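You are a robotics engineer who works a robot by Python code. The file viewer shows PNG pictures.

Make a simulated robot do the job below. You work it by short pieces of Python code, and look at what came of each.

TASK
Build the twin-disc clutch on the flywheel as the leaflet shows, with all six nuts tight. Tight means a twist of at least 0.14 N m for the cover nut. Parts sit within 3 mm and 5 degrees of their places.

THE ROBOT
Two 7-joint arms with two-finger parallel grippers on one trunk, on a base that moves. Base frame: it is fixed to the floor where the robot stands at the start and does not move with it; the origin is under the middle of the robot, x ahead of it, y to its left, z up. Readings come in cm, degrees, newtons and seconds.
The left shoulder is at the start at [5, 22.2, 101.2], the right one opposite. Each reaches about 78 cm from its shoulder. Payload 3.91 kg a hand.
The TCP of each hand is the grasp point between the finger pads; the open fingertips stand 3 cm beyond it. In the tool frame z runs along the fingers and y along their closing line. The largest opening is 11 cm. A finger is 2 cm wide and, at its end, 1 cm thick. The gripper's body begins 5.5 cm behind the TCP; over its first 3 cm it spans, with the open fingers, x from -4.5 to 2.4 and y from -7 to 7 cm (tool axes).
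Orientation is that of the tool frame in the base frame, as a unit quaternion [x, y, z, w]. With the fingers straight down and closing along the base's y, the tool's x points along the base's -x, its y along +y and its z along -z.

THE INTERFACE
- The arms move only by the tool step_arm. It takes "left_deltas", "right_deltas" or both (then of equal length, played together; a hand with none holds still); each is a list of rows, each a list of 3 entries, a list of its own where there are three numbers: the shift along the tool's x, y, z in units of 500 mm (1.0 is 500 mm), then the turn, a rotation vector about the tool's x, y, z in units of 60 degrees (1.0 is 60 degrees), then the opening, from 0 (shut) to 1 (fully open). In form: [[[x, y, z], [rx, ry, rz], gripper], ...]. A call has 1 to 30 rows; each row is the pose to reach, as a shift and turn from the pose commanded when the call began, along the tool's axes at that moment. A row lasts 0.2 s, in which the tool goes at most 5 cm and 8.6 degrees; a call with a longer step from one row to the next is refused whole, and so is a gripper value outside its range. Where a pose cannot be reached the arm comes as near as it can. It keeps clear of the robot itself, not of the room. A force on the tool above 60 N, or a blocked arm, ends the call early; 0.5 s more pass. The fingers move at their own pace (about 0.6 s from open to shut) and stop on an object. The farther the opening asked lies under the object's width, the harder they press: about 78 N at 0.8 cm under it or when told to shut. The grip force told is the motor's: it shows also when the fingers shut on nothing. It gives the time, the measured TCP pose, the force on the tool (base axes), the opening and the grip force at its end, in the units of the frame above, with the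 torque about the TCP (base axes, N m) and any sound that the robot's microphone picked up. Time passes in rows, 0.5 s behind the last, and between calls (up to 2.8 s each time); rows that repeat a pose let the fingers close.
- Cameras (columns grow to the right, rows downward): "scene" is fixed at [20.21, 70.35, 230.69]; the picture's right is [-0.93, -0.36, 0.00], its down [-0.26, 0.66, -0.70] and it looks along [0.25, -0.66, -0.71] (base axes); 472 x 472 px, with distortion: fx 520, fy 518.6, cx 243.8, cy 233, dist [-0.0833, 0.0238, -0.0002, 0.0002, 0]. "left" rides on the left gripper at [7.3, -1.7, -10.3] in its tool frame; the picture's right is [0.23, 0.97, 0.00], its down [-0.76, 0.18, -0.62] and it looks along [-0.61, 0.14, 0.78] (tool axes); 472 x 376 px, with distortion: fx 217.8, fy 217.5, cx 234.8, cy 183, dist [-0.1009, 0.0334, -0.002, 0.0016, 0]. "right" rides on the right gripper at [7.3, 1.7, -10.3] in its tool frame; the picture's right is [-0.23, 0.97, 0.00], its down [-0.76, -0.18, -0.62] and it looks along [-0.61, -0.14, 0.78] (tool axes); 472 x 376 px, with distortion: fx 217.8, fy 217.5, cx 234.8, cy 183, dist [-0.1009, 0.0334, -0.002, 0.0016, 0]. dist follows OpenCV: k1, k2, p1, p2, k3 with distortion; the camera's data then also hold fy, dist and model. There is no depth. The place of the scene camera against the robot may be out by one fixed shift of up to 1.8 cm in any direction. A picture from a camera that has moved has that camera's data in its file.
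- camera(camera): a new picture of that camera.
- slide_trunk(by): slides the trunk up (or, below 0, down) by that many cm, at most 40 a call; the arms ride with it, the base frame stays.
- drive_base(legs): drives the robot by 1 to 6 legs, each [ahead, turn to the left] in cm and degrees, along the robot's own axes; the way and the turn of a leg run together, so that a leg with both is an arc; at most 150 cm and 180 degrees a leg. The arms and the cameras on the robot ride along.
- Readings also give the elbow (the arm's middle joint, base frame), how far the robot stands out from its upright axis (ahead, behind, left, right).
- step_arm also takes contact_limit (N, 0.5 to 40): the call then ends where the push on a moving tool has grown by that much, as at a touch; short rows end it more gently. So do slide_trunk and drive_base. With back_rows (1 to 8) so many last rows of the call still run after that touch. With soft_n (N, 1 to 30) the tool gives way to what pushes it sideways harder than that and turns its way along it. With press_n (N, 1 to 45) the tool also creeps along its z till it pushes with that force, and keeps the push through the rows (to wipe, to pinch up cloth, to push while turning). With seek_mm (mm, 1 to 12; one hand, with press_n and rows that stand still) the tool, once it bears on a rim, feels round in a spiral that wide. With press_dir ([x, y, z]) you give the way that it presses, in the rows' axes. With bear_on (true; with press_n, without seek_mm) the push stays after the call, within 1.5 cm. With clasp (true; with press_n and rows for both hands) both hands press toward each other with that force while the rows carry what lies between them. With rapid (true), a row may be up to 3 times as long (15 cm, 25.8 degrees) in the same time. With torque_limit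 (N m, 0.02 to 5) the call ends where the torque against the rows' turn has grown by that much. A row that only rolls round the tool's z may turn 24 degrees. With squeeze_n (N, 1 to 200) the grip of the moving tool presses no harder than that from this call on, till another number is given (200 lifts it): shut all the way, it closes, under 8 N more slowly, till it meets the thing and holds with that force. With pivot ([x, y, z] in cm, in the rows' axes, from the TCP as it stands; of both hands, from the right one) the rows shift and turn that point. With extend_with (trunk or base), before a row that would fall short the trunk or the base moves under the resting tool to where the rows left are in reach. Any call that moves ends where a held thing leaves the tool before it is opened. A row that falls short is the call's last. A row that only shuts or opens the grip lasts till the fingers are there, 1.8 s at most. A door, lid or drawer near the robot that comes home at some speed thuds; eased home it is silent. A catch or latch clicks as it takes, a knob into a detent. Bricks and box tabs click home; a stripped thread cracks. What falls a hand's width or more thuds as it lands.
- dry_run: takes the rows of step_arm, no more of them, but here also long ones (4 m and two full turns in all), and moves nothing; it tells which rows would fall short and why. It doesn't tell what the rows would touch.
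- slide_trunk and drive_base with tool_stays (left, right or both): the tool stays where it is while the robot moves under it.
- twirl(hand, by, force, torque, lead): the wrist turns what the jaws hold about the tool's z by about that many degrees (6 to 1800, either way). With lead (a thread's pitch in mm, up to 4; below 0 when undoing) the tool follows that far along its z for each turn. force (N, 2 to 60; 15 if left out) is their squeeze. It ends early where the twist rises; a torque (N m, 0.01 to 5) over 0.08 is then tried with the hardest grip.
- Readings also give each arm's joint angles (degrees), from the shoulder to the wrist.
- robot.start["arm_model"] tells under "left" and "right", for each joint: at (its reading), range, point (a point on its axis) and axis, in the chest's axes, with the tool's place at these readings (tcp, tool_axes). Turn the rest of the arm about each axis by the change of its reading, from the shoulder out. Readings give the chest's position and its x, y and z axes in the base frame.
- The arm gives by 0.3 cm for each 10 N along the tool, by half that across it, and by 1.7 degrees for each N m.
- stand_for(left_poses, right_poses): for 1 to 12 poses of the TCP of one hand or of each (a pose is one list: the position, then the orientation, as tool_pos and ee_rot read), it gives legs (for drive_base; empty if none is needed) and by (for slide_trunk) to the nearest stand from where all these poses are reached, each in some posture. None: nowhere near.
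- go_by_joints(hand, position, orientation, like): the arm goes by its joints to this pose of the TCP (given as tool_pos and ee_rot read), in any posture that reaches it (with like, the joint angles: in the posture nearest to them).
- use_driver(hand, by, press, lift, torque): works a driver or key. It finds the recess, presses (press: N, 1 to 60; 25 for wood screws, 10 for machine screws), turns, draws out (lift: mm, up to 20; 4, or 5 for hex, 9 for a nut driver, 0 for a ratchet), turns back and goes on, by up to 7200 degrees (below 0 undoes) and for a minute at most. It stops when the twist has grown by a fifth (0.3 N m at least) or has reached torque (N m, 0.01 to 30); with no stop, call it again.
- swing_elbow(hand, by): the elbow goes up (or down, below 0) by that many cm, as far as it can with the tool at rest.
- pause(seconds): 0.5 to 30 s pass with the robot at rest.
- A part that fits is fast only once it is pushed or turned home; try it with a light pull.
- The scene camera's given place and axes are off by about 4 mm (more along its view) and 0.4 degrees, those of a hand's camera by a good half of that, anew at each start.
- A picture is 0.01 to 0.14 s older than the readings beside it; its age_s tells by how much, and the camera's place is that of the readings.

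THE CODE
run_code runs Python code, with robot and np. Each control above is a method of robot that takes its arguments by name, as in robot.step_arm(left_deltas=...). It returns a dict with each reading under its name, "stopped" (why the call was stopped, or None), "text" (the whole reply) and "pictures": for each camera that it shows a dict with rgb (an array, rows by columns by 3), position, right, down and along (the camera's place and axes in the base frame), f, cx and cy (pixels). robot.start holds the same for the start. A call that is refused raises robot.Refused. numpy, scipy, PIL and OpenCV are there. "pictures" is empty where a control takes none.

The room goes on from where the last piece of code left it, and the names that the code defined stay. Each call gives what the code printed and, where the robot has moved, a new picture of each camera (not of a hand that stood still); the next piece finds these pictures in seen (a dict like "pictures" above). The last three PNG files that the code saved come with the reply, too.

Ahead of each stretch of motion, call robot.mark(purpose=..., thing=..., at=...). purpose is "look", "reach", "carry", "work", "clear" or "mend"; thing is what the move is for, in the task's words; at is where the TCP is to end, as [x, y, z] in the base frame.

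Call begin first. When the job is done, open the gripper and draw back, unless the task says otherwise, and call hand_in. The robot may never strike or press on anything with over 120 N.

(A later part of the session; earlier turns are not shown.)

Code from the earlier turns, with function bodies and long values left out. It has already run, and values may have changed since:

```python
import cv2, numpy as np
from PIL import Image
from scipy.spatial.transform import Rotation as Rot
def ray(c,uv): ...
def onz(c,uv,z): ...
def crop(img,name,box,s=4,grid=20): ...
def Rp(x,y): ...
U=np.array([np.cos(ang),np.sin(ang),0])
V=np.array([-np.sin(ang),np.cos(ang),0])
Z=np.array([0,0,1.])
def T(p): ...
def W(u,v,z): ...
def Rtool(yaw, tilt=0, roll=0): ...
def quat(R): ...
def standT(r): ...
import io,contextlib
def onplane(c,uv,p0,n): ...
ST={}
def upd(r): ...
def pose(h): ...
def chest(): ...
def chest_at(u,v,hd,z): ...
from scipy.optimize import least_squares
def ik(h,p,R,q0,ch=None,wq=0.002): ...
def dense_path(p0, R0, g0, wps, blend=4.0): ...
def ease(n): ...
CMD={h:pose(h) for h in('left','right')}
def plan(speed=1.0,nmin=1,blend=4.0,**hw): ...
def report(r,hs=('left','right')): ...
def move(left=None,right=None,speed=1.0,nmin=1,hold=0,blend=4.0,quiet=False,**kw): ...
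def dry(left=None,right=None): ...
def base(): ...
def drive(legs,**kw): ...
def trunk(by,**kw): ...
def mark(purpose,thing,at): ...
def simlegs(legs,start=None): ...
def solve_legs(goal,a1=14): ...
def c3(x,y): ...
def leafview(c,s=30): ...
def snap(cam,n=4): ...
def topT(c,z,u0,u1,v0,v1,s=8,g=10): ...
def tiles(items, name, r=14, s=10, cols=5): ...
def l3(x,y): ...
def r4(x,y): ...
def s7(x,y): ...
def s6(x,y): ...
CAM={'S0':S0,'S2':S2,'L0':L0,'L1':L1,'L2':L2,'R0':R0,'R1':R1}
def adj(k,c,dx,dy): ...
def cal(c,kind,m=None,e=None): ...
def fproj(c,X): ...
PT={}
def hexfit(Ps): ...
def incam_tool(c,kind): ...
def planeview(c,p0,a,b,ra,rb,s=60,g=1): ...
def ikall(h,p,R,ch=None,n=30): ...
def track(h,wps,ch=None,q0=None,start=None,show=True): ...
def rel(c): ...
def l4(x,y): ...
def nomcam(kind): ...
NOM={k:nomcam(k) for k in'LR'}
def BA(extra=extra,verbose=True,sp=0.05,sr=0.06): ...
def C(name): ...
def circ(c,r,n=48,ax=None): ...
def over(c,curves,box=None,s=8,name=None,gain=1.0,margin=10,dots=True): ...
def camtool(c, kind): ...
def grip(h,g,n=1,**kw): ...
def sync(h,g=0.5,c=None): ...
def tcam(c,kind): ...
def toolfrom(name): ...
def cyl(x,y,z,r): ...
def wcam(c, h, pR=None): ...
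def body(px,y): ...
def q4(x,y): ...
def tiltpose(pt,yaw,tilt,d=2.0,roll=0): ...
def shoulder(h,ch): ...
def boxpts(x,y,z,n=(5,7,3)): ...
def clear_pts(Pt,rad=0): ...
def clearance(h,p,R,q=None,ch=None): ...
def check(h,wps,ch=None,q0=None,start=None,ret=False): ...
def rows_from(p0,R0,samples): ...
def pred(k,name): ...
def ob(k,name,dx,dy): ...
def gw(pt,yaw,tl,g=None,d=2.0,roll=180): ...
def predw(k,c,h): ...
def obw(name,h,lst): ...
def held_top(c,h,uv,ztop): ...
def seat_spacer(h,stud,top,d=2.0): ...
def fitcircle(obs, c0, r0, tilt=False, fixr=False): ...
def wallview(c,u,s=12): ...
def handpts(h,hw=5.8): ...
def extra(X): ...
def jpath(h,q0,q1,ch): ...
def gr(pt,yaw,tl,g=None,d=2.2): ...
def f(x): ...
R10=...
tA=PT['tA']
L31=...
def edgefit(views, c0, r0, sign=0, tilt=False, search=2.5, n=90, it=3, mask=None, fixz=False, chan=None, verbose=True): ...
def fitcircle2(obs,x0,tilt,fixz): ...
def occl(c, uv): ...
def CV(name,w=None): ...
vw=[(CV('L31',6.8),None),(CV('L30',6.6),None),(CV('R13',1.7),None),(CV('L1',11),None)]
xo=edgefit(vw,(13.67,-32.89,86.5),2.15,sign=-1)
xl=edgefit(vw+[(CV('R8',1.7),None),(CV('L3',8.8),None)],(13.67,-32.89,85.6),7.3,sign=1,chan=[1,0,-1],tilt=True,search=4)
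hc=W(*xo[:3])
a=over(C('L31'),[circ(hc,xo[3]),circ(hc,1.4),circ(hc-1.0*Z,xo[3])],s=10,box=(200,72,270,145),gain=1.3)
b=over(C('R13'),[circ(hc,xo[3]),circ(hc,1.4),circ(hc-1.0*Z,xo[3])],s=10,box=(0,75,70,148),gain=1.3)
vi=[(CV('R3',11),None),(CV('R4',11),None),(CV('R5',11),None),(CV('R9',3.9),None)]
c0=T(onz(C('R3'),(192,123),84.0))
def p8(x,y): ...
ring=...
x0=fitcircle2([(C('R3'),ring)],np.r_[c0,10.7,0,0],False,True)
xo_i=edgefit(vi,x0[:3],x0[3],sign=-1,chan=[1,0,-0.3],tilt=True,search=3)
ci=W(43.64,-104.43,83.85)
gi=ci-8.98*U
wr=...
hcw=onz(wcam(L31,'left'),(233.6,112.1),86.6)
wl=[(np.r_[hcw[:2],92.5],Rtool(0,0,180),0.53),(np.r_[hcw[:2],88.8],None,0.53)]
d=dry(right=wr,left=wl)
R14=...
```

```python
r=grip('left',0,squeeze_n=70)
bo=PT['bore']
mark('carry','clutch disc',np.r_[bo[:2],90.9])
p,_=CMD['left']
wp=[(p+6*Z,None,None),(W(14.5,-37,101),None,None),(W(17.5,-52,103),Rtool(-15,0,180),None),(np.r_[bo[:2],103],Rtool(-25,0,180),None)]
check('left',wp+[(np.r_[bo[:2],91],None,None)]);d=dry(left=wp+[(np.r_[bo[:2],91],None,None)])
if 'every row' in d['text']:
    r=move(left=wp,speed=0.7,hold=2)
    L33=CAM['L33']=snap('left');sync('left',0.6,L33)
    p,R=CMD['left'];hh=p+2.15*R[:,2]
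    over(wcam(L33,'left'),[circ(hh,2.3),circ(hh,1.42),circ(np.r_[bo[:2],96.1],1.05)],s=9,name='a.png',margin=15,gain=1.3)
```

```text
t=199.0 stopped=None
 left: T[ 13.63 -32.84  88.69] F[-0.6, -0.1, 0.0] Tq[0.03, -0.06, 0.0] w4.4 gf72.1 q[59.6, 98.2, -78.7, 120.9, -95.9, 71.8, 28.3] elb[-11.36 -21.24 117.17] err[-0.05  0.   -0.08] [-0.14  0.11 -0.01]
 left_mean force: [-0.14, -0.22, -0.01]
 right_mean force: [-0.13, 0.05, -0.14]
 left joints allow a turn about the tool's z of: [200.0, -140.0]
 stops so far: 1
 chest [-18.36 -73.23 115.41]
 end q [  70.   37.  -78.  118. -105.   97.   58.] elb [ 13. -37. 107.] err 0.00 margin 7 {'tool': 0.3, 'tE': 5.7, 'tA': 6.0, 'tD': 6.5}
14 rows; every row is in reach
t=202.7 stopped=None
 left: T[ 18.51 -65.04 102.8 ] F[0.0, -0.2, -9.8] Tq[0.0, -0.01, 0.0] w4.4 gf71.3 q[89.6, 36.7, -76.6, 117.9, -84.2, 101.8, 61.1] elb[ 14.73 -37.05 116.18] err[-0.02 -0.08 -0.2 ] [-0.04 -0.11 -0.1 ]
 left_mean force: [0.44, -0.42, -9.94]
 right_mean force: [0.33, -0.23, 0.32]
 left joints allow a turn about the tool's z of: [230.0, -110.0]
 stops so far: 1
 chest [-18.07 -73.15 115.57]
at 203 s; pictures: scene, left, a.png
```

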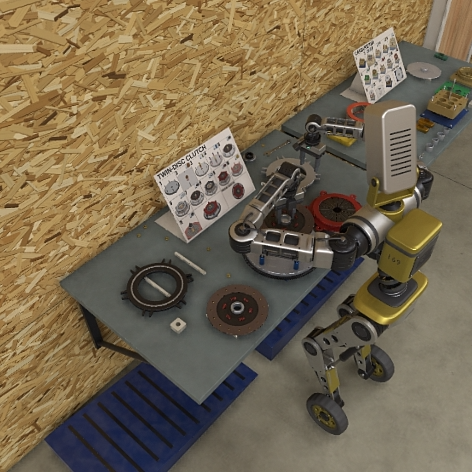

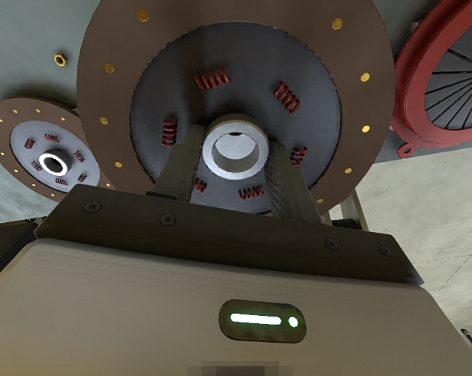

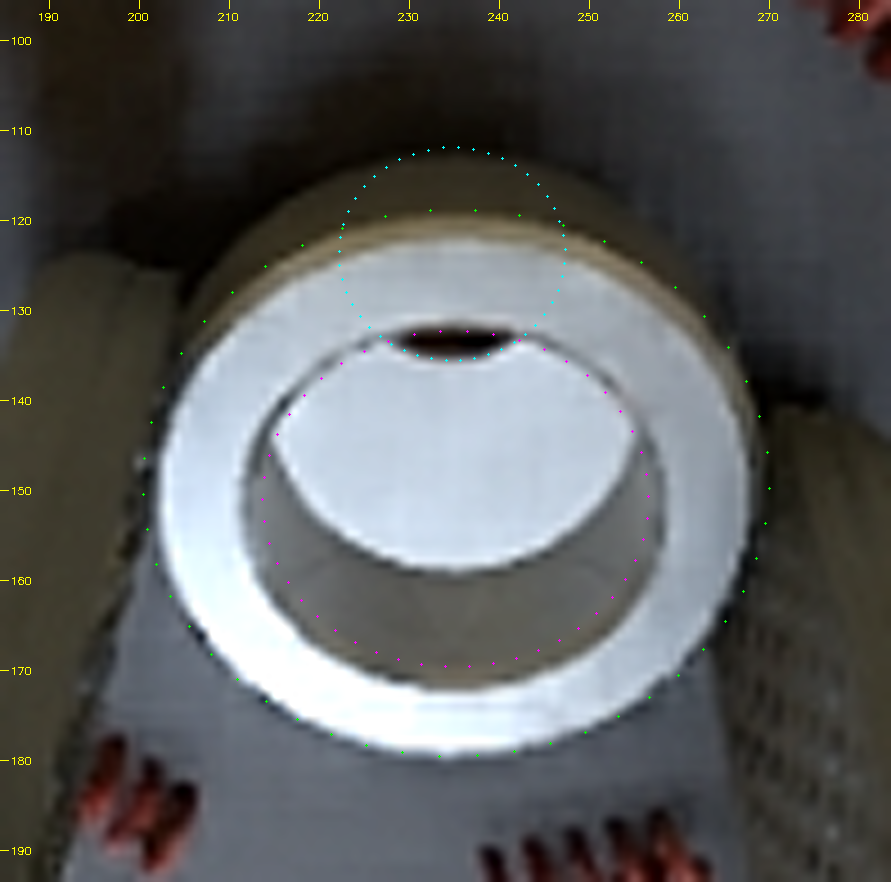

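```python
p,R=CMD['left'];pa=np.r_[bo[:2],97.5]
r=move(left=[(np.r_[bo[:2],101],None,None),(pa,None,None)],speed=0.5,quiet=True)
r=move(left=[(np.r_[bo[:2],90.2],None,None)],nmin=15,contact_limit=9)
L34=snap('left');crop(L34['rgb'],'a.png',(160,80,320,220),6,10)
```

```text
t=207.7 stopped=stopped in row 15 (left hand): the force on the tool changed by as much as was asked; the commanded pose now lies on the row's line, as far along as the tool got
 left: T[ 18.53 -65.07  91.01] F[0.1, -0.6, -7.8] Tq[-0.01, 0.0, 0.0] w4.4 gf71.9 q[77.4, 37.9, -87.1, 118.2, -101.1, 90.5, 59.4] elb[ 13.81 -36.69 110.26] err[0. 0. 0.] [0. 0. 0.]
 left joints allow a turn about the tool's z of: [230.0, -110.0]
 stops so far: 1
 stopped in row 15 (left hand): the force on the tool changed by as much as was asked; the commanded pose now lies on the row's line, as far along as the tool got
 chest [-18.26 -73.11 115.43]
at 208 s; pictures: scene, left, a.png
```

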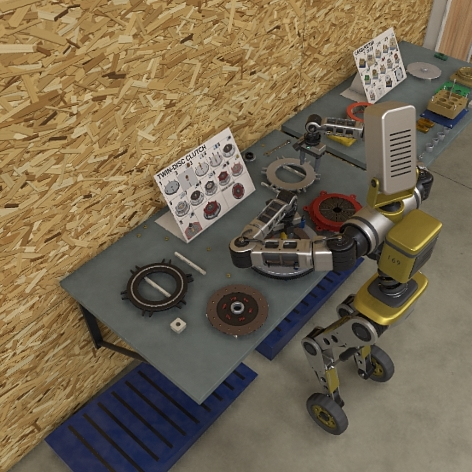

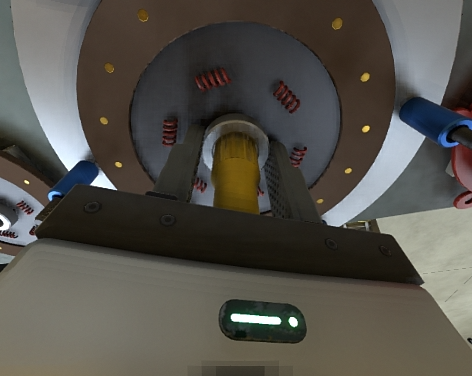

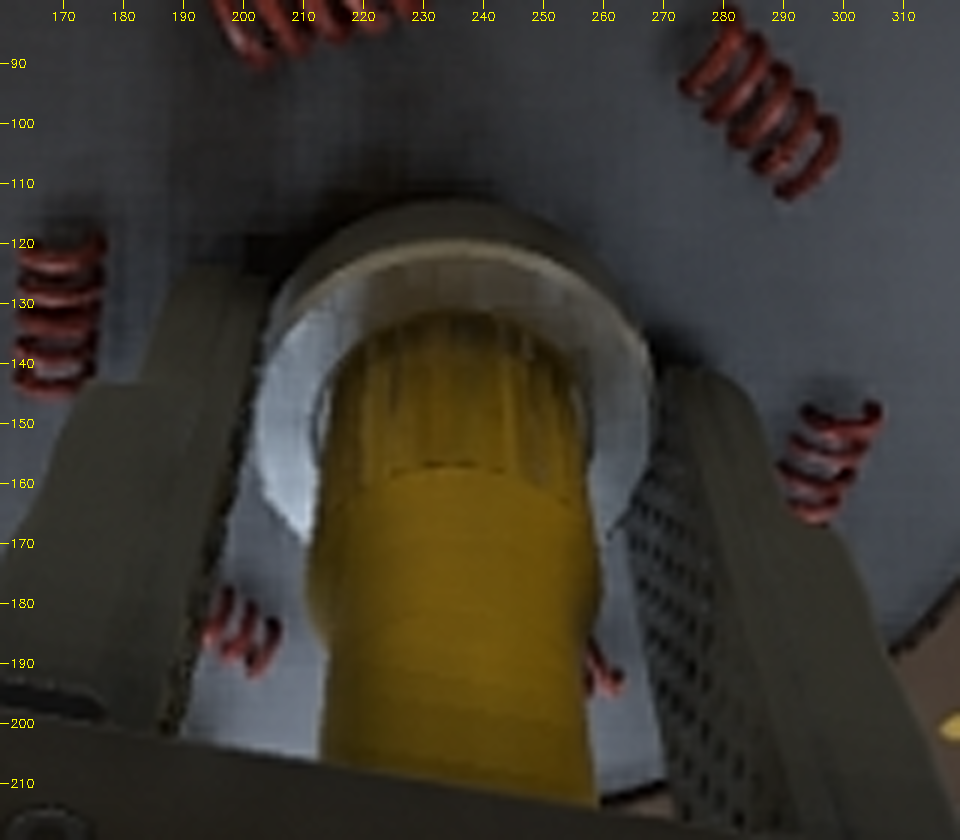

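```python
mark('clear','clutch disc',CMD['left'][0]+10*Z)
r=grip('left',0.53)
c14=wcam(R14,'right');c14['kind']='R';c14['w']=6.3
xo=edgefit([(c14,None)],(43.64,-104.43,83.85),11.0,sign=-1,chan=[1,0,-0.3],fixz=True,search=3)
xi=edgefit([(c14,(100,250))],(43.64,-104.43,83.85),6.95,sign=1,chan=[1,0,-0.3],fixz=True,search=3)
Image.fromarray(topT(c14,83.85,28,60,-120,-88,28,2)).save('a.png')
```

```text
t=208.2 stopped=None
 left: T[ 18.57 -65.1   91.05] F[-0.7, 0.0, -0.2] Tq[-0.01, 0.02, -0.04] w5.83 gf0.2 q[77.4, 37.9, -87.0, 118.1, -101.2, 90.4, 59.3] elb[ 13.81 -36.69 110.26] err[ 0.03 -0.04  0.04] [-0.15 -0.06 -0.  ]
 left_mean force: [-0.18, 0.26, -2.76]
 right_mean force: [-0.26, 0.21, -0.25]
 left joints allow a turn about the tool's z of: [230.0, -110.0]
 stops so far: 1
 chest [-18.29 -73.12 115.45]
c [  43.73 -104.5    83.85] r 11.07 lean [ 0. -0.] med 0.014 [47]
c [  43.73 -104.48   83.85] r 7.03 lean [ 0. -0.] med 0.019 [69]
at 208 s; pictures: scene, left, a.png
```

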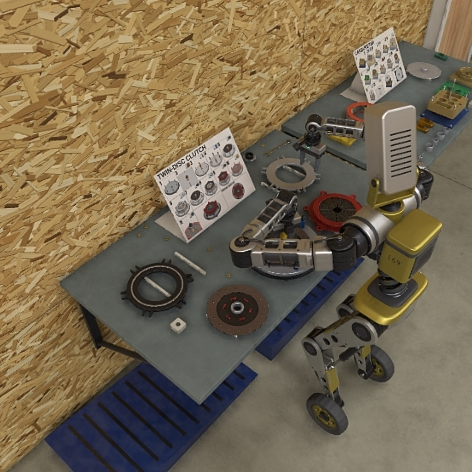

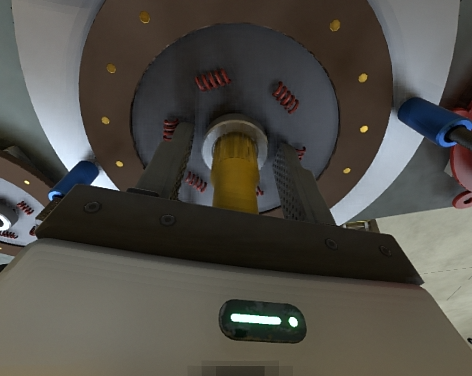

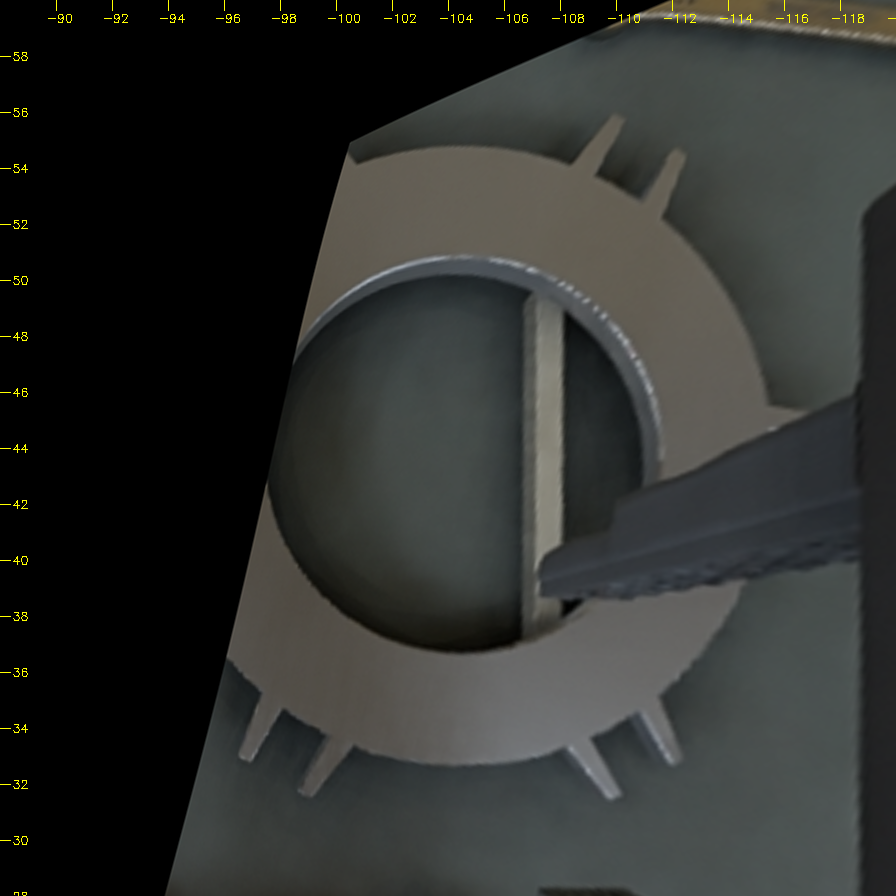

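```python
gi=W(34.74,-104.49,85.85)
p,_=CMD['left']
wl=[(np.r_[p[:2],102],None,None),(W(16,-46,102),Rtool(-10,0,180),None),(W(13.65,-32.85,93),Rtool(0,0,180),0.53)]
wr=[(gi+4*Z,Rtool(90,0,180),0.53),(gi,None,0.53)]
d=dry(left=wl,right=wr)
mark('reach','intermediate plate',gi)
if 'every row' in d['text']:
    r=move(left=wl,right=wr)
    L35=CAM['L35']=snap('left');sync('left',0.6,L35);R15=snap('right');sync('right',0.5,R15)
    c=wcam(R15,'right');ci=W(43.72,-104.49,83.92)
    over(c,[circ(ci,11.0,120),circ(ci,6.95,100),circ(ci-Z,6.95,100)],box=(130,60,400,220),s=5,name='a.png',gain=1.5)
```

```text
12 rows; every row is in reach
t=211.2 stopped=None
 left: T[ 13.49 -32.68  92.97] F[0.1, -0.1, 0.8] Tq[-0.04, 0.03, -0.05] w5.83 gf0.0 q[73.1, 100.7, -82.0, 122.7, -92.0, 81.1, 26.9] elb[-12.61 -21.76 116.42] err[-0.1   0.21 -0.03] [ 0.11 -0.02  0.05]
 right: T[  34.7  -104.47   86.07] F[-0.6, 0.2, 0.3] Tq[-0.01, 0.03, 0.02] w5.88 gf0.2 q[79.3, 37.4, -91.2, 64.8, -94.5, 79.6, -66.3] elb[   7.89 -113.97  110.55] err[-0.03  0.03  0.22] [ 0.03  0.16 -0.11]
 left joints allow a turn about the tool's z of: [190.0, -140.0]
 right joints allow a turn about the tool's z of: [240.0, -100.0]
 stops so far: 1
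 chest [-18.37 -73.25 115.29]
at 211 s; pictures: scene, right, left, a.png
```

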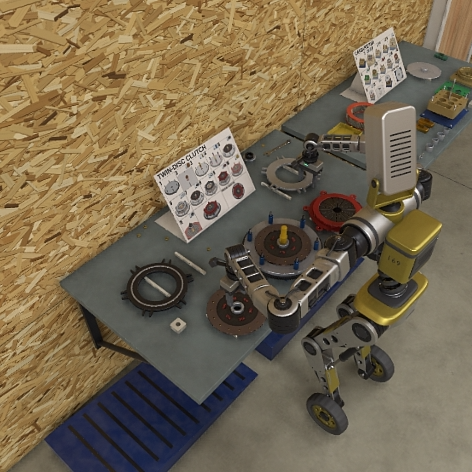

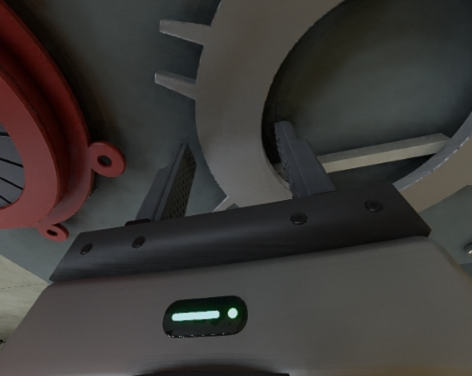

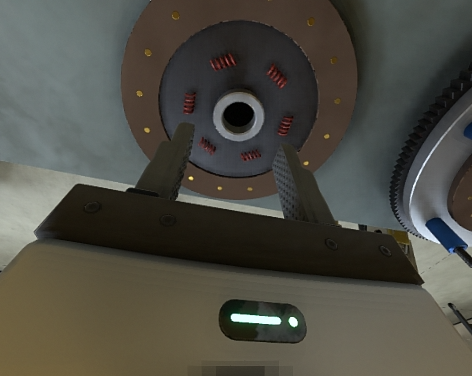

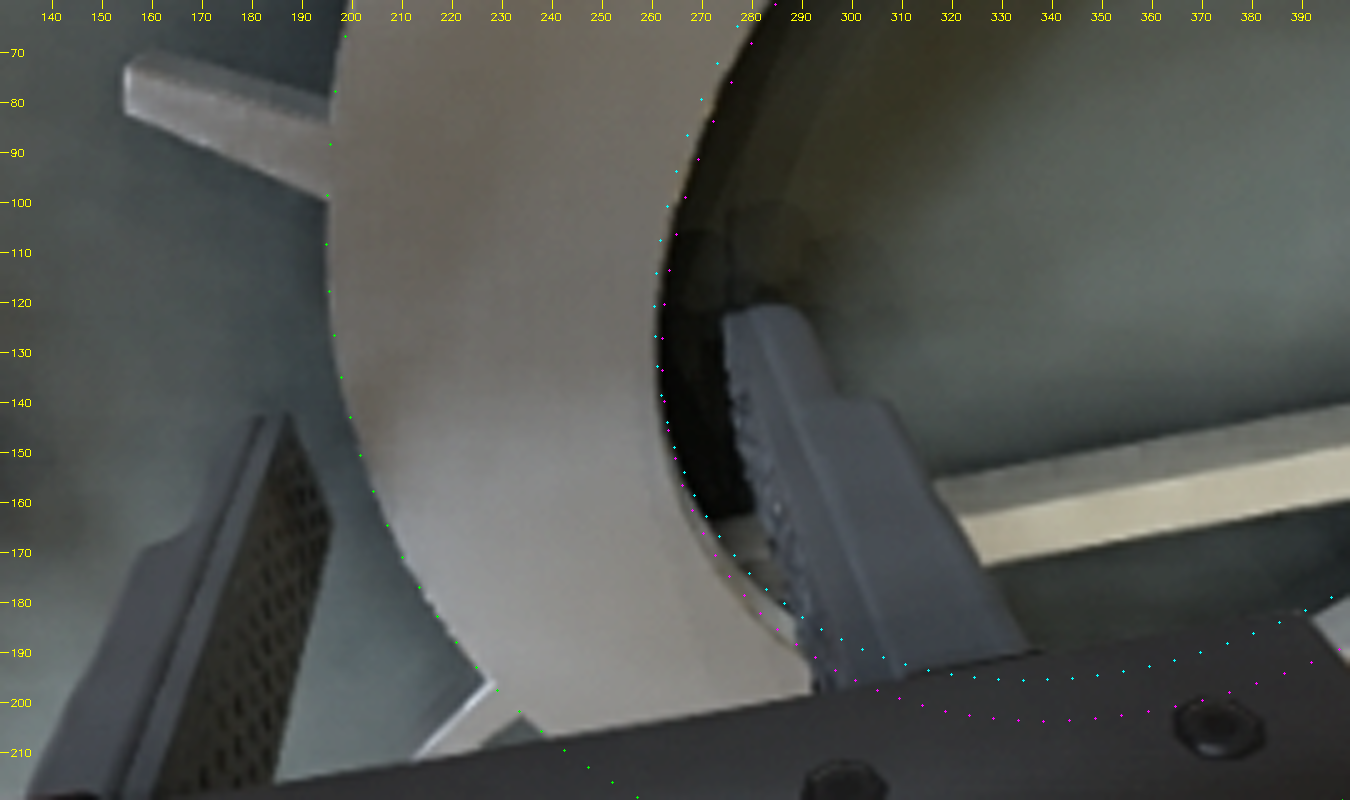

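```python
def rotw(axis,deg): return Rot.from_rotvec(np.array(axis)*np.radians(deg)).as_matrix()
p,R=CMD['right']
move(right=[(p-0.1*Z,None,None)],quiet=True)
r=grip('right',0,squeeze_n=200)
R16=snap('right');sync('right',0.4,R16)
p,R=CMD['right'];GP=(p.copy(),R.copy())
mark('carry','intermediate plate',W(9.5,-64.95,90.6))
r=move(right=[(p+3.5*Z,rotw(V,-2.6)@R,None)],nmin=4,hold=2)
R17=snap('right')
Image.fromarray(np.vstack([cv2.resize(np.clip(x['rgb'][:230]*1.5,0,255).astype(np.uint8),None,fx=2.5,fy=2.5,interpolation=cv2.INTER_CUBIC) for x in(R16,R17)])).save('a.png')
```

```text
t=212.8 stopped=None
 right: T[  34.73 -104.53   85.9 ] F[-0.2, 0.2, 0.3] Tq[0.01, -0.01, -0.03] w3.76 gf78.6 q[79.1, 37.2, -91.2, 64.6, -94.6, 79.3, -66.4] elb[   8.   -113.95  110.47] err[-0.01 -0.01  0.09] [-0.06 -0.15 -0.05]
 left_mean force: [-0.24, 0.14, -0.04]
 right_mean force: [0.22, -0.28, 0.12]
 right joints allow a turn about the tool's z of: [240.0, -100.0]
 stops so far: 1
 chest [-18.38 -73.26 115.29]
t=214.5 stopped=None
 right: T[  34.76 -104.53   89.48] F[-1.2, 1.0, -11.5] Tq[0.07, 0.28, 0.01] w3.85 gf75.9 q[82.4, 40.2, -90.1, 70.2, -94.9, 81.4, -64.0] elb[   7.41 -115.22  111.99] err[ 0.   -0.01  0.17] [ 0.14  0.33 -0.01]
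 left_mean force: [0.07, 0.12, -0.12]
 right_mean force: [0.35, 0.62, -11.11]
 right joints allow a turn about the tool's z of: [230.0, -100.0]
 stops so far: 1
 chest [-18.49 -73.1  115.15]
at 214 s; pictures: scene, right, a.png
```

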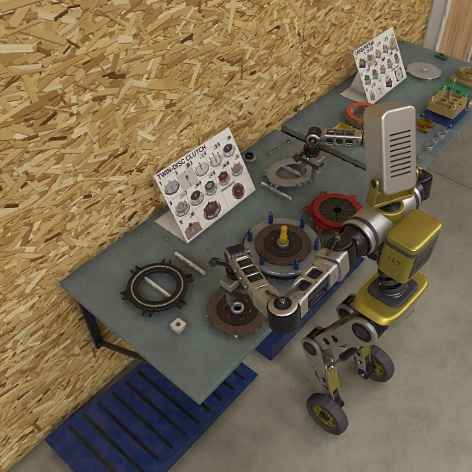

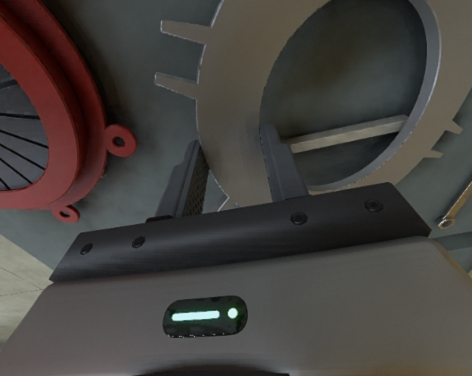

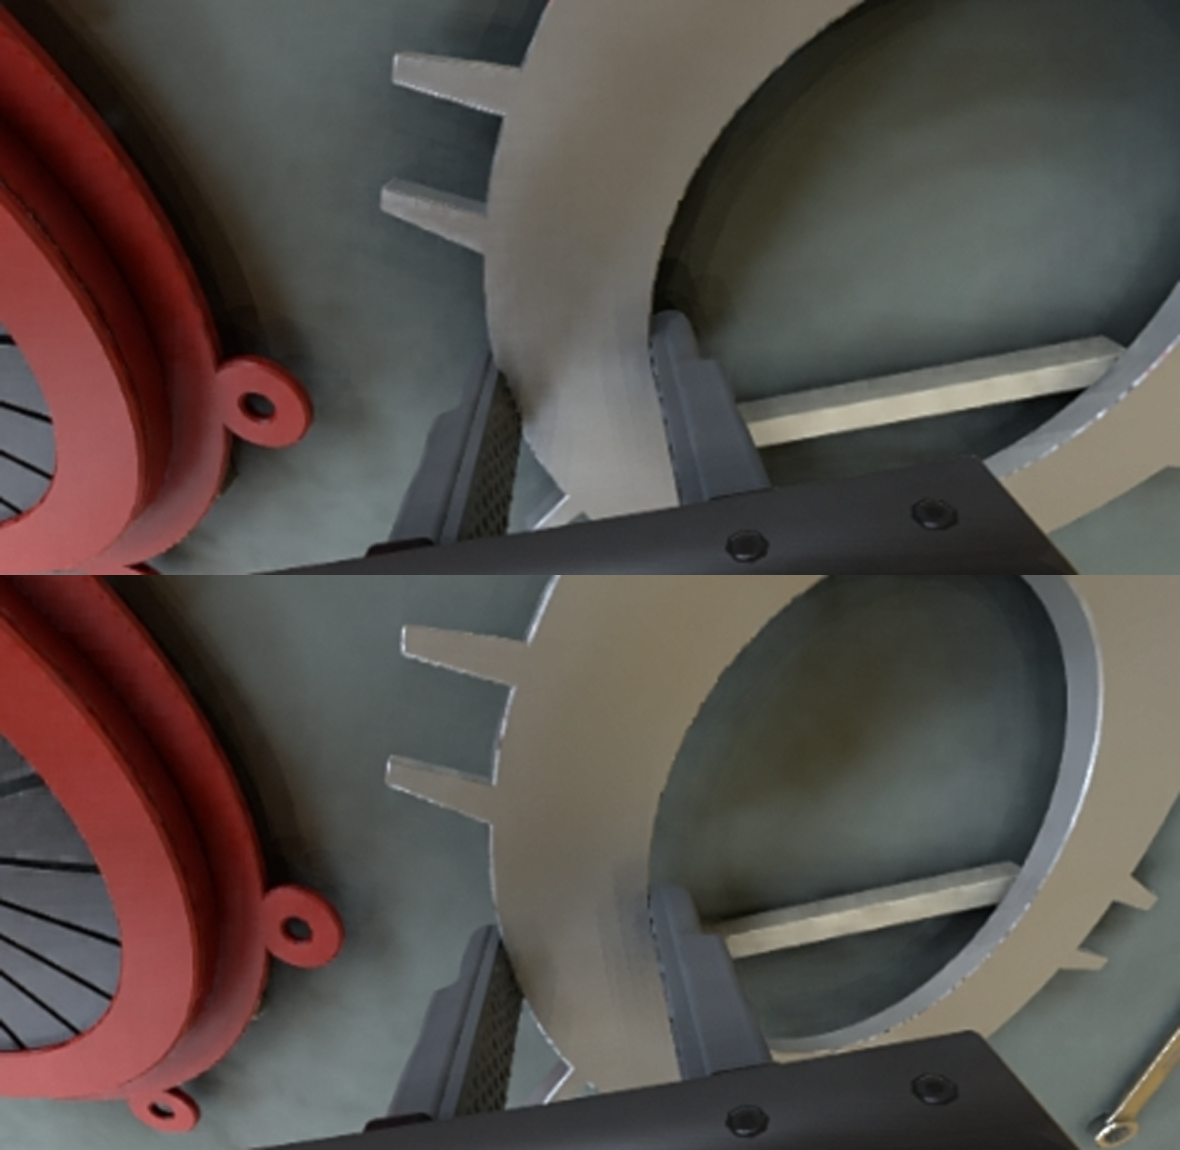

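```python
def ringpose(c,specs,x0,search=4,it=4,n=150):
    # specs: (radius, dz, sign, chan, (a0,a1)); x=(u,v,z,lean_u,lean_v) ; known radii give the full pose from one view
    x=np.array(x0,float);g=cv2.GaussianBlur(c['rgb'].astype(np.float32),(0,0),0.6)
    def frame(x):
        Rm=Rot.from_rotvec(x[3]*V-x[4]*U).as_matrix();return W(*x[:3]),Rm
    def pts_(x,r,dz,th):
        cen,Rm=frame(x);return cen+(r*(np.outer(np.cos(th),U)+np.outer(np.sin(th),V))+dz*Z)@Rm.T
    for k in range(it):
        data=[]
        for r,dz,sign,chan,ar in specs:
            th=np.radians(np.linspace(*ar,n));p0=fproj(c,pts_(x,r,dz,th));p1=fproj(c,pts_(x,r+0.05,dz,th))
            tg=np.gradient(p0,axis=0);nr=np.c_[tg[:,1],-tg[:,0]];nr/=np.linalg.norm(nr,axis=1)[:,None];nr*=np.sign(((p1-p0)*nr).sum(1))[:,None]
            s=np.arange(-search,search+0.01,0.1)*(1 if k<2 else 0.5)
            Pq=(p0[:,None,:]+s[None,:,None]*nr[:,None,:]).astype(np.float32)
            v=cv2.GaussianBlur(cv2.remap(g,Pq[...,0],Pq[...,1],cv2.INTER_CUBIC),(0,0),sigmaX=3,sigmaY=0.01);dv=np.gradient(v,axis=1)
            gm=np.linalg.norm(dv,axis=2) if sign==0 else sign*(dv@np.array(chan,np.float32))
            j=gm.argmax(1);pk=gm.max(1);vis=(p0[:,0]>3)&(p0[:,0]<468)&(p0[:,1]>3)&~occl(c,p0)
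            if vis.sum()==0: continue
            ok=vis&(j>2)&(j<len(s)-3)&(pk>0.3*np.median(pk[vis]))
            data.append((r,dz,th[ok],Pq[np.arange(n),j][ok],nr[ok]))
        def f(x): return np.concatenate([((fproj(c,pts_(x,r,dz,th))-q)*nr).sum(1) for r,dz,th,q,nr in data if len(th)])
        s_=least_squares(f,x,loss='cauchy',f_scale=0.5);x=s_.x
    print('centre',x[:3],'lean deg',np.degrees(x[3:]),'med px %.2f'%np.median(np.abs(s_.fun)),[len(d[2]) for d in data])
    th=np.linspace(0,2*np.pi,121);return x,[pts_(x,r,dz,th) for r,dz,*_ in specs]
c16=wcam(R16,'right',GP);c16['kind']='R';c16['w']=3.8
SPI=[(11.0,0,-1,[1,0,-0.3],(0,360)),(7.0,0,1,[1,0,-0.3],(90,260))]
x16,cv16=ringpose(c16,SPI,(43.72,-104.49,83.92,0,0))
c17=wcam(R17,'right',pose('right'));c17['kind']='R';c17['w']=3.85
def p25(x,y): return (x/2.5-0.3,(y-575)/2.5-0.3)
outer=[p25(*p) for p in[(550,590),(503,735),(492,850),(505,950),(550,1035),(1178,770),(1090,925),(1030,1000)]]
inner=[p25(*p) for p in[(800,577),(720,675),(665,785),(650,870),(1065,582),(1102,680),(1075,830),(1000,945),(890,1020)]]
def f(x):
    Rm=Rot.from_rotvec(x[3]*V-x[4]*U).as_matrix();n=Rm@Z;c=W(*x[:3]);r=[]
    for l,rad in((outer,11),(inner,7)):
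        d=ray(c17,np.array(l));o=c17['position'];X=o+d*(((c-o)@n)/(d@n))[:,None];r+=list(np.linalg.norm(X-c,axis=1)-rad)
    return r
s=least_squares(f,[43.5,-104.5,85.5,0.2,0]);print(s.x[:3],np.degrees(s.x[3:]),s.fun)
x=s.x;Rm=Rot.from_rotvec(x[3]*V-x[4]*U).as_matrix();p,R=pose('right')
for nm,a,dz in(('outer top',-11,0),('outer bot',-11,-1),('inner top',-7,0),('inner bot',-7,-1),('far bot',11,-1)):
    X=W(*x[:3])+Rm@(a*U+dz*Z);print(nm,T(X),'tool',R.T@(X-p),'before',GP[1].T@(W(*x16[:3])+a*U+dz*Z-GP[0]))
```

```text
centre [  43.64 -104.49   84.01] lean deg [-0.19  0.27] med px 0.19 [20, 49]
[  43.82 -104.26   85.37] [12.71  2.75] [-0.09 -0.05  0.03  0.14  0.03 -0.27 -0.12  0.08  0.08 -0.09  0.02  0.1  -0.15  0.1   0.38  0.23 -0.34]
outer top [  33.09 -104.2    87.79] tool [ 0.33 -1.74  1.62] before [ 0.03 -2.12  1.8 ]
outer bot [  32.87 -104.25   86.82] tool [ 0.28 -1.99  2.59] before [ 0.03 -2.12  2.8 ]
inner top [  36.99 -104.22   86.91] tool [0.32 2.13 2.65] before [0.04 1.88 1.8 ]
inner bot [  36.77 -104.27   85.94] tool [0.27 1.87 3.62] before [0.04 1.88 2.8 ]
far bot [  54.33 -104.36   81.98] tool [ 0.21 19.26  8.26] before [ 0.07 19.88  2.79]
at 214 s; pictures: none, as the robot has not moved
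```

```python
mark('mend','intermediate plate',GP[0])
r=move(right=[(GP[0]+0.45*Z,GP[1],None)],nmin=7)
r=grip('right',0.53)
R18=snap('right');sync('right',0.5,R18)
c18=wcam(R18,'right');c18['kind']='R';c18['w']=5.8
x18,cv=ringpose(c18,SPI,(43.64,-104.49,84.0,0,0),search=8)
over(c18,cv,box=(100,0,472,220),s=3,name='a.png',gain=1.5);
```

```text
t=216.1 stopped=None
 right: T[  34.68 -104.53   86.74] F[-1.1, -0.5, -4.8] Tq[-0.1, -0.32, -0.09] w3.76 gf71.0 q[79.7, 38.2, -90.7, 66.2, -94.9, 79.7, -65.8] elb[   7.65 -114.48  110.79] err[-0.08  0.02  0.48] [-0.22 -0.81  0.08]
 right joints allow a turn about the tool's z of: [240.0, -100.0]
 stops so far: 1
 chest [-18.53 -73.1  115.15]
t=217.6 stopped=None
 right: T[  34.72 -104.64   86.83] F[-0.8, 0.3, 0.3] Tq[0.0, 0.01, 0.01] w5.85 gf0.1 q[79.9, 37.9, -90.7, 65.9, -95.0, 80.3, -66.0] elb[   7.97 -114.21  110.54] err[-0.08 -0.1   0.57] [-0.53 -0.18  0.08]
 left_mean force: [-0.22, 0.27, 0.02]
 right_mean force: [0.89, -0.35, -3.16]
 right joints allow a turn about the tool's z of: [240.0, -100.0]
 stops so far: 1
 chest [-18.27 -73.1  115.22]
centre [  43.61 -104.58   83.69] lean deg [-0.27 -0.14] med px 0.33 [31, 92]
at 218 s; pictures: scene, right, a.png
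```

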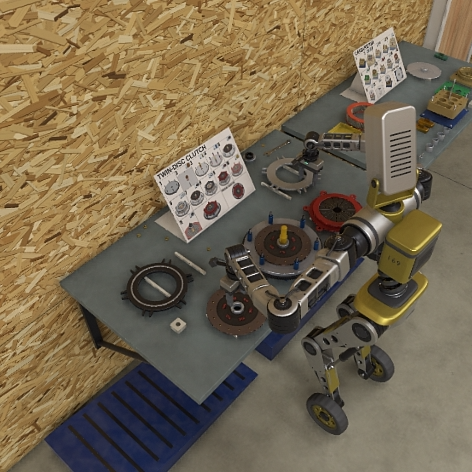

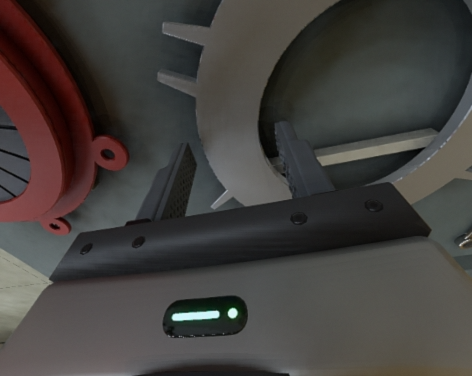

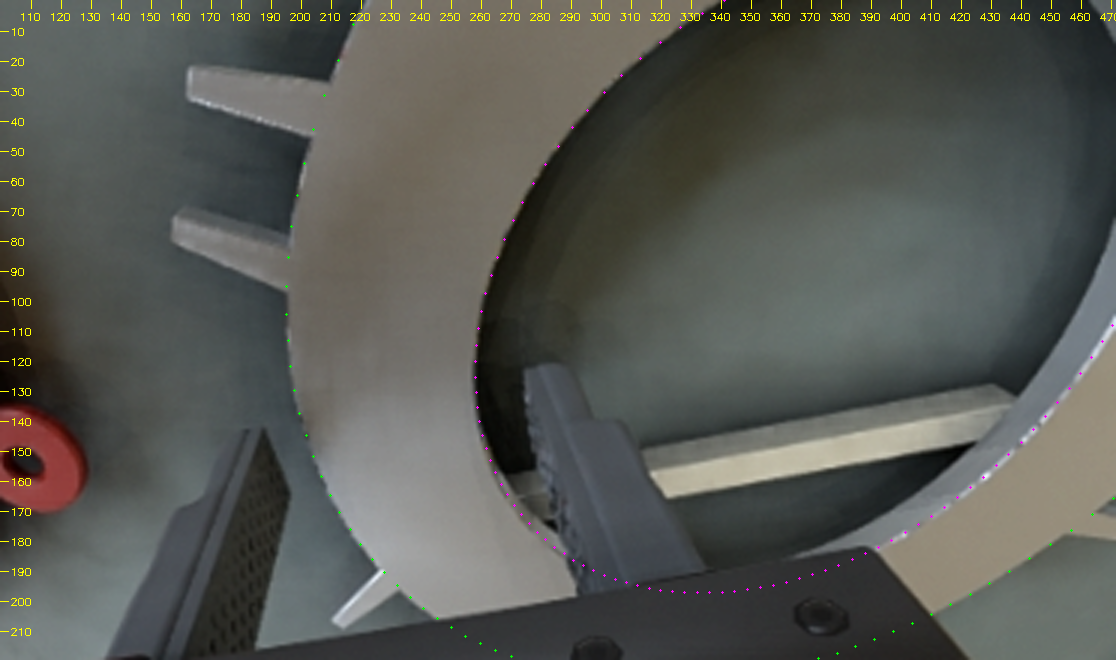

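```python
def dirT(a): return np.cos(np.radians(a))*U+np.sin(np.radians(a))*V
def ringgrips(c,a,tilt,rg=9.0,d=2.75,sp=None):
    # c: centre at contact height; left grip at angle a, right opposite; hands lean toward heading a-90
    R=Rtool(a-90,tilt,180)
    return {h:(c+s*rg*dirT(a)-d*R[:,2],R) for h,s in(('left',1),('right',-1))}
def armfeas(h,p,R,ch):
    # quick analytic check with the elbow about level: returns a margin (deg or scaled cm)
    cp,cR=ch;s=1 if h=='left' else -1
    w=cR.T@(p-19*R[:,2]-cp)-np.array([5,22.2*s,0]);w[1]*=s;D=np.linalg.norm(w)
    if D>58.2: return -(D-58.2)*10
    half=np.degrees(np.arccos(D/58.75));az=np.degrees(np.arctan2(w[1],w[0]));J2=az+half;J4=2*half+7
    return min((57.6-D)*10,J2+23,147-J2,144-J4)
best=[]
for hd in range(-35,16,5):
  for v in range(-92,-68,2):
    for u in(-15.5,-17,-19,-22):
      if u>-14.5-abs(hd)*0.09: continue
      ch=chest_at(u,v,hd,115)
      for a in(48,60,72,108,120):
        for tl in(10,15,20,25,30):
          g1=ringgrips(W(43.62,-104.55,83.4),a,tl)
          m1=min(armfeas(h,*g1[h],ch) for h in g1)
          if m1<2: continue
          for rot in(0,60,-60):
            m2=min(armfeas(h,*g[h],ch) for g in(ringgrips(W(18.5,-64.95,88.2),a+rot,tl),ringgrips(W(18.5,-64.95,98),a+rot,tl)) for h in g)
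            best.append((round(min(m1,m2),1),u,v,hd,a,tl,rot,round(m1),round(m2)))
for b in sorted(best,reverse=True)[:15]: print(b)
print()
for b in sorted([b for b in best if b[5]<=20],reverse=True)[:6]: print(b)
print()
for b in sorted([b for b in best if b[2]>=-76],reverse=True)[:6]: print(b)
```

```text
(np.float64(5.6), -15.5, -90, 0, 108, 10, 0, 6, 6)
(np.float64(4.9), -15.5, -92, 5, 108, 20, 0, 5, 5)
(np.float64(4.5), -19, -92, 0, 108, 25, 0, 9, 4)
(np.float64(4.4), -19, -92, 0, 108, 20, 0, 7, 4)
(np.float64(4.3), -17, -90, 0, 108, 15, 0, 4, 7)
(np.float64(4.3), -17, -92, 0, 108, 20, 0, 12, 4)
(np.float64(3.9), -15.5, -90, 0, 120, 10, 0, 5, 4)
(np.float64(3.9), -19, -92, 0, 120, 20, 0, 4, 4)
(np.float64(3.8), -15.5, -90, 0, 108, 15, 0, 8, 4)
(np.float64(3.8), -17, -92, 0, 120, 15, 0, 8, 4)
(np.float64(3.4), -17, -92, 5, 108, 25, 0, 3, 4)
(np.float64(3.4), -17, -92, 0, 108, 15, 0, 10, 3)
(np.float64(3.3), -15.5, -92, 0, 108, 15, 0, 13, 3)
(np.float64(2.9), -15.5, -88, -5, 108, 10, 0, 11, 3)
(np.float64(2.8), -15.5, -92, 5, 108, 15, 0, 3, 9)

(np.float64(5.6), -15.5, -90, 0, 108, 10, 0, 6, 6)
(np.float64(4.9), -15.5, -92, 5, 108, 20, 0, 5, 5)
(np.float64(4.4), -19, -92, 0, 108, 20, 0, 7, 4)
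(np.float64(4.3), -17, -90, 0, 108, 15, 0, 4, 7)
(np.float64(4.3), -17, -92, 0, 108, 20, 0, 12, 4)
(np.float64(3.9), -15.5, -90, 0, 120, 10, 0, 5, 4)

(np.float64(-5.0), -17, -76, -25, 60, 25, 0, 12, -5)
(np.float64(-5.1), -17, -76, -20, 60, 30, 0, 7, -5)
(np.float64(-6.1), -19, -76, -25, 60, 30, 0, 11, -6)
(np.float64(-7.0), -19, -76, -20, 72, 30, 0, 4, -7)
(np.float64(-7.5), -17, -76, -25, 60, 30, 0, 26, -8)
(np.float64(-7.8), -17, -76, -20, 72, 25, 0, 6, -8)
at 218 s; pictures: none, as the robot has not moved
```

```python
best=[]
for a in(48,54,60,66,72):
  for tl in(15,20,25,30):
    g1=ringgrips(W(43.62,-104.55,83.4),a,tl)
    m1,h1=max((min(armfeas(h,*g1[h],chest_at(-16.5,-74,hd,115.2)) for h in g1),hd) for hd in range(-40,-9,2))
    for rot in(0,60):
        gs=[ringgrips(W(18.5,-64.95,z),a+rot,tl) for z in(88.2,98.5)]
        m2,h2,u2=max((min(armfeas(h,*g[h],chest_at(u,-74,hd,115.2)) for g in gs for h in g),hd,u) for hd in range(-10,30,2) for u in(-16.5,-20))
        cl=min(min(clearance(h,*gs[0][h]).values()) for h in g1)
        best.append((round(min(m1,m2),1),a,tl,rot,h1,round(m1),h2,u2,round(m2),round(cl,1)))
for b in sorted(best,reverse=True)[:16]: print(b)
```

```text
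(np.float64(23.4), 54, 30, 0, -30, 23, 10, -20, 26, np.float64(0.3))
(np.float64(22.9), 60, 30, 0, -28, 27, 10, -20, 23, np.float64(0.9))
(np.float64(20.4), 66, 30, 0, -26, 27, 10, -20, 20, np.float64(0.3))
(np.float64(19.7), 48, 30, 0, -30, 20, 14, -20, 26, np.float64(0.3))
(np.float64(18.3), 72, 30, 0, -24, 24, 10, -20, 18, np.float64(0.3))
(np.float64(17.2), 72, 30, 60, -24, 24, 16, -20, 17, np.float64(0.3))
(np.float64(15.3), 66, 30, 60, -26, 27, 16, -20, 15, np.float64(0.3))
(np.float64(13.7), 66, 25, 60, -26, 14, 16, -20, 18, np.float64(1.0))
(np.float64(13.7), 66, 25, 0, -26, 14, 8, -20, 23, np.float64(1.0))
(np.float64(13.4), 60, 25, 60, -28, 13, 16, -20, 17, np.float64(1.1))
(np.float64(13.4), 60, 25, 0, -28, 13, 8, -20, 25, np.float64(1.1))
(np.float64(13.2), 60, 30, 60, -28, 27, 16, -20, 13, np.float64(0.9))
(np.float64(12.5), 54, 30, 60, -30, 23, 14, -20, 13, np.float64(0.3))
(np.float64(12.1), 48, 30, 60, -30, 20, 14, -20, 12, np.float64(0.3))
(np.float64(11.2), 72, 25, 60, -24, 11, 18, -20, 20, np.float64(1.0))
(np.float64(11.2), 72, 25, 0, -24, 11, 8, -20, 20, np.float64(1.0))
at 218 s; pictures: none, as the robot has not moved
```

```python
def carrych(pR,ch0,ch1):
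    M=ch1[1]@ch0[1].T;return ch1[0]+M@(pR[0]-ch0[0]),M@pR[1]
ci=W(43.62,-104.55,83.4)
G1=ringgrips(ci,60,25)
b0=(T(ST['chest position'])[:2],base()[1]);print(b0)
legs=[[1.6,-28-b0[1]]];e=simlegs(legs,b0)[-1];print(e)
chE=chest_at(e[0],e[1],e[2],chest()[0][2])
ready={h:carrych((G1[h][0]-9*dirT(-28)+17*Z,G1[h][1]),chE,chest()) for h in G1}
pl,_=CMD['left'];pr,_=CMD['right']
wl=[(pl+8*Z+2*U,None,None),(W(26,-52,103.5),Rtool(-4,12,180),None),(*ready['left'],0.53)]
wr=[(pr+7*Z,None,None),(*ready['right'],0.53)]
print({h:T(ready[h][0]) for h in ready})
ql=check('left',wl);qr=check('right',wr);d=dry(left=wl,right=wr)
for h,q in(('left',ql),('right',qr)):
    check(h,[(G1[h][0]+8*Z,G1[h][1],None),(*G1[h],None)],chE,q,carrych(ready[h],chest(),chE))
mark('reach','intermediate plate',G1['right'][0])
if 'every row' in d['text']:
    r=move(left=wl,right=wr)
    r=drive(legs)
```

```text
(array([-18.27, -73.1 ]), np.float64(-4.808370022011616))
[-16.74 -73.55 -28.  ]
{'left': array([ 40.33, -67.6 , 102.9 ]), 'right': array([ 38.32, -85.49, 102.9 ])}
 end q [  88.   25.  -78.   82. -114.   86.   54.] elb [ 17. -43. 115.] err 0.00 margin 17 {'tool': 12.2, 'tC': 13.5, 'tB': 13.7, 'discs': 14.6}
 end q [  92.   22.  -84.   82. -111.   85.   62.] elb [  13. -107.  117.] err 0.00 margin 28 {'cover': 8.5, 'inter': 10.4, 'table': 13.0, 'tC': 15.1}
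16 rows; every row is in reach
 end q [  75.    7.  -82.   39. -118.   61.   35.] elb [ 24. -69. 108.] err 0.00 margin 30 {'inter': 4.5, 'leaflet': 5.9, 'tool': 6.6, 'table': 7.1}
 end q [  77.    4.  -89.   39. -115.   61.   43.] elb [   3. -109.  108.] err 0.00 margin 27 {'inter': 4.5, 'table': 7.1, 'cover': 8.0, 'leaflet': 22.5}
t=221.2 stopped=None
 left: T[ 40.34 -67.76 102.79] F[-0.4, 0.3, -0.5] Tq[0.01, 0.02, -0.01] w5.83 gf0.1 q[87.9, 24.1, -77.1, 81.4, -114.0, 87.0, 53.2] elb[ 17.06 -43.09 114.38] err[-0.04 -0.15 -0.11] [ 0.34 -0.04  0.1 ]
 right: T[ 38.39 -85.55 102.76] F[0.6, -0.1, 0.5] Tq[-0.01, -0.01, 0.02] w5.85 gf0.2 q[92.8, 21.7, -84.3, 81.1, -110.2, 85.0, 61.6] elb[  12.51 -106.89  116.72] err[ 0.05 -0.08 -0.14] [ 0.33  0.08 -0.26]
 left joints allow a turn about the tool's z of: [230.0, -140.0]
 right joints allow a turn about the tool's z of: [140.0, -230.0]
 stops so far: 1
 chest [-18.5  -73.2  114.99]
t=223.2 stopped=None
 left: T[ 39.18 -91.75 102.81] F[-0.2, 0.0, 1.2] Tq[0.05, 0.0, 0.01] w5.83 gf0.0 q[87.9, 24.3, -77.0, 81.7, -114.0, 87.0, 53.3] elb[ 27.7  -59.76 114.41] err[0. 0. 0.] [0. 0. 0.]
 right: T[  30.36 -107.35  102.71] F[-1.3, 0.1, 0.5] Tq[-0.01, 0.03, 0.03] w5.85 gf0.1 q[92.8, 21.8, -84.3, 81.3, -110.2, 84.9, 61.5] elb[  -2.09 -116.92  116.79] err[0. 0. 0.] [0. 0. 0.]
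 stops so far: 1
 chest [-16.91 -73.62 114.97]
base (array([-16.63, -73.89]), np.float64(-27.808370022011616))
at 223 s; pictures: scene, right, left
```

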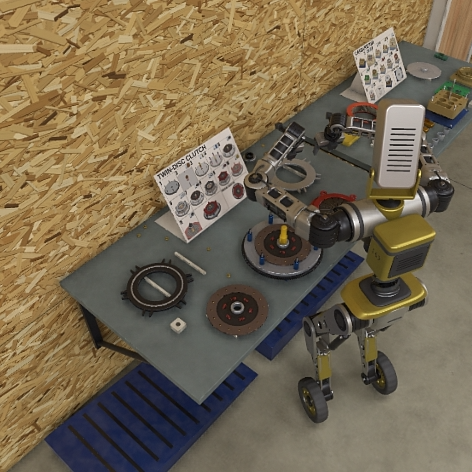

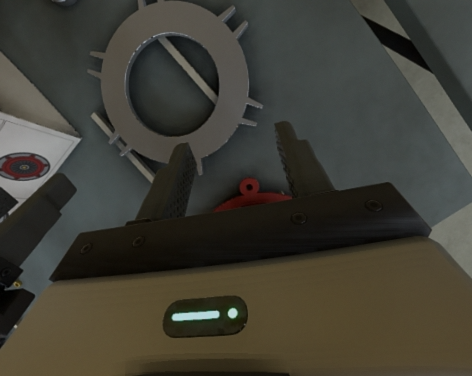

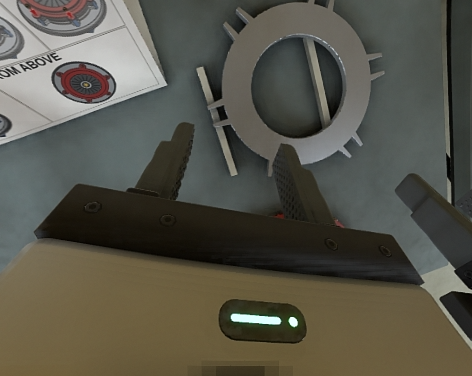

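```python
L36=CAM['L36']=snap('left');R19=CAM['R19']=snap('right');sync('left',0.5,L36);sync('right',0.5,R19)
def WC(c,h,w=None,pR=None):
    d=wcam(c,h,pR);d['kind']=h[0].upper();d['w']=ST[h+'_width'] if w is None else w;return d
def polar(c,cen,r0,r1,Rm=np.eye(3),s=20,da=0.1):
    th=np.radians(np.arange(0,360,da));rr=np.arange(r0,r1,1/s);TH,RR=np.meshgrid(th,rr)
    Pw=cen+(RR.reshape(-1,1)*(np.outer(np.cos(TH.ravel()),U)+np.outer(np.sin(TH.ravel()),V)))@Rm.T
    uv=fproj(c,Pw);bad=occl(c,uv);uv[bad]=-10;uv=uv.astype(np.float32).reshape(TH.shape+(2,))
    return cv2.remap(c['rgb'],uv[...,0],uv[...,1],cv2.INTER_CUBIC)
def forkview(c,cen,a0,Rm=np.eye(3),s=45,gain=1.5):
    ims=[]
    for k in range(6):
        a=a0+60*k;e1=Rm@dirT(a);e2=Rm@dirT(a+90)
        im=planeview(c,cen,e2,-e1,(-2.5,2.5),(-14.2,-10.2),s,0);im=np.clip(im*gain,0,255).astype(np.uint8)
        for x in(-1.35,0,1.35): cv2.line(im,(int((x+2.5)*s),0),(int((x+2.5)*s),14),(0,255,0),1)
        cv2.circle(im,(int(2.5*s),int(1.6*s)),int(0.87*s),(0,255,255),1);cv2.putText(im,str(round(a%360)),(2,4*s-5),0,0.4,(255,255,0),1);ims.append(im)
    return np.hstack(ims)
FIT={};ims=[]
for h,c in(('left',L36),('right',R19)):
    cc=WC(c,h);x=edgefit([(cc,None)],(43.62,-104.55,83.9),11.0,sign=0,fixz=True,search=2.5);x2=edgefit([(cc,None)],(43.62,-104.55,83.9),7.0,sign=1,chan=[1,0,-0.3],fixz=True,search=2.5)
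    FIT[h]=(x[:3]+x2[:3])/2;ims.append(forkview(cc,W(*FIT[h]),30))
Image.fromarray(np.vstack(ims)).save('a.png')
```

```text
c [  43.67 -104.67   83.9 ] r 11.05 lean [-0.  0.] med 0.011 [64]
c [  43.64 -104.67   83.9 ] r 7.02 lean [0. 0.] med 0.013 [90]
c [  43.66 -104.63   83.9 ] r 11.04 lean [-0. -0.] med 0.015 [63]
c [  43.66 -104.64   83.9 ] r 6.99 lean [-0. -0.] med 0.017 [90]
at 223 s; pictures: a.png
```

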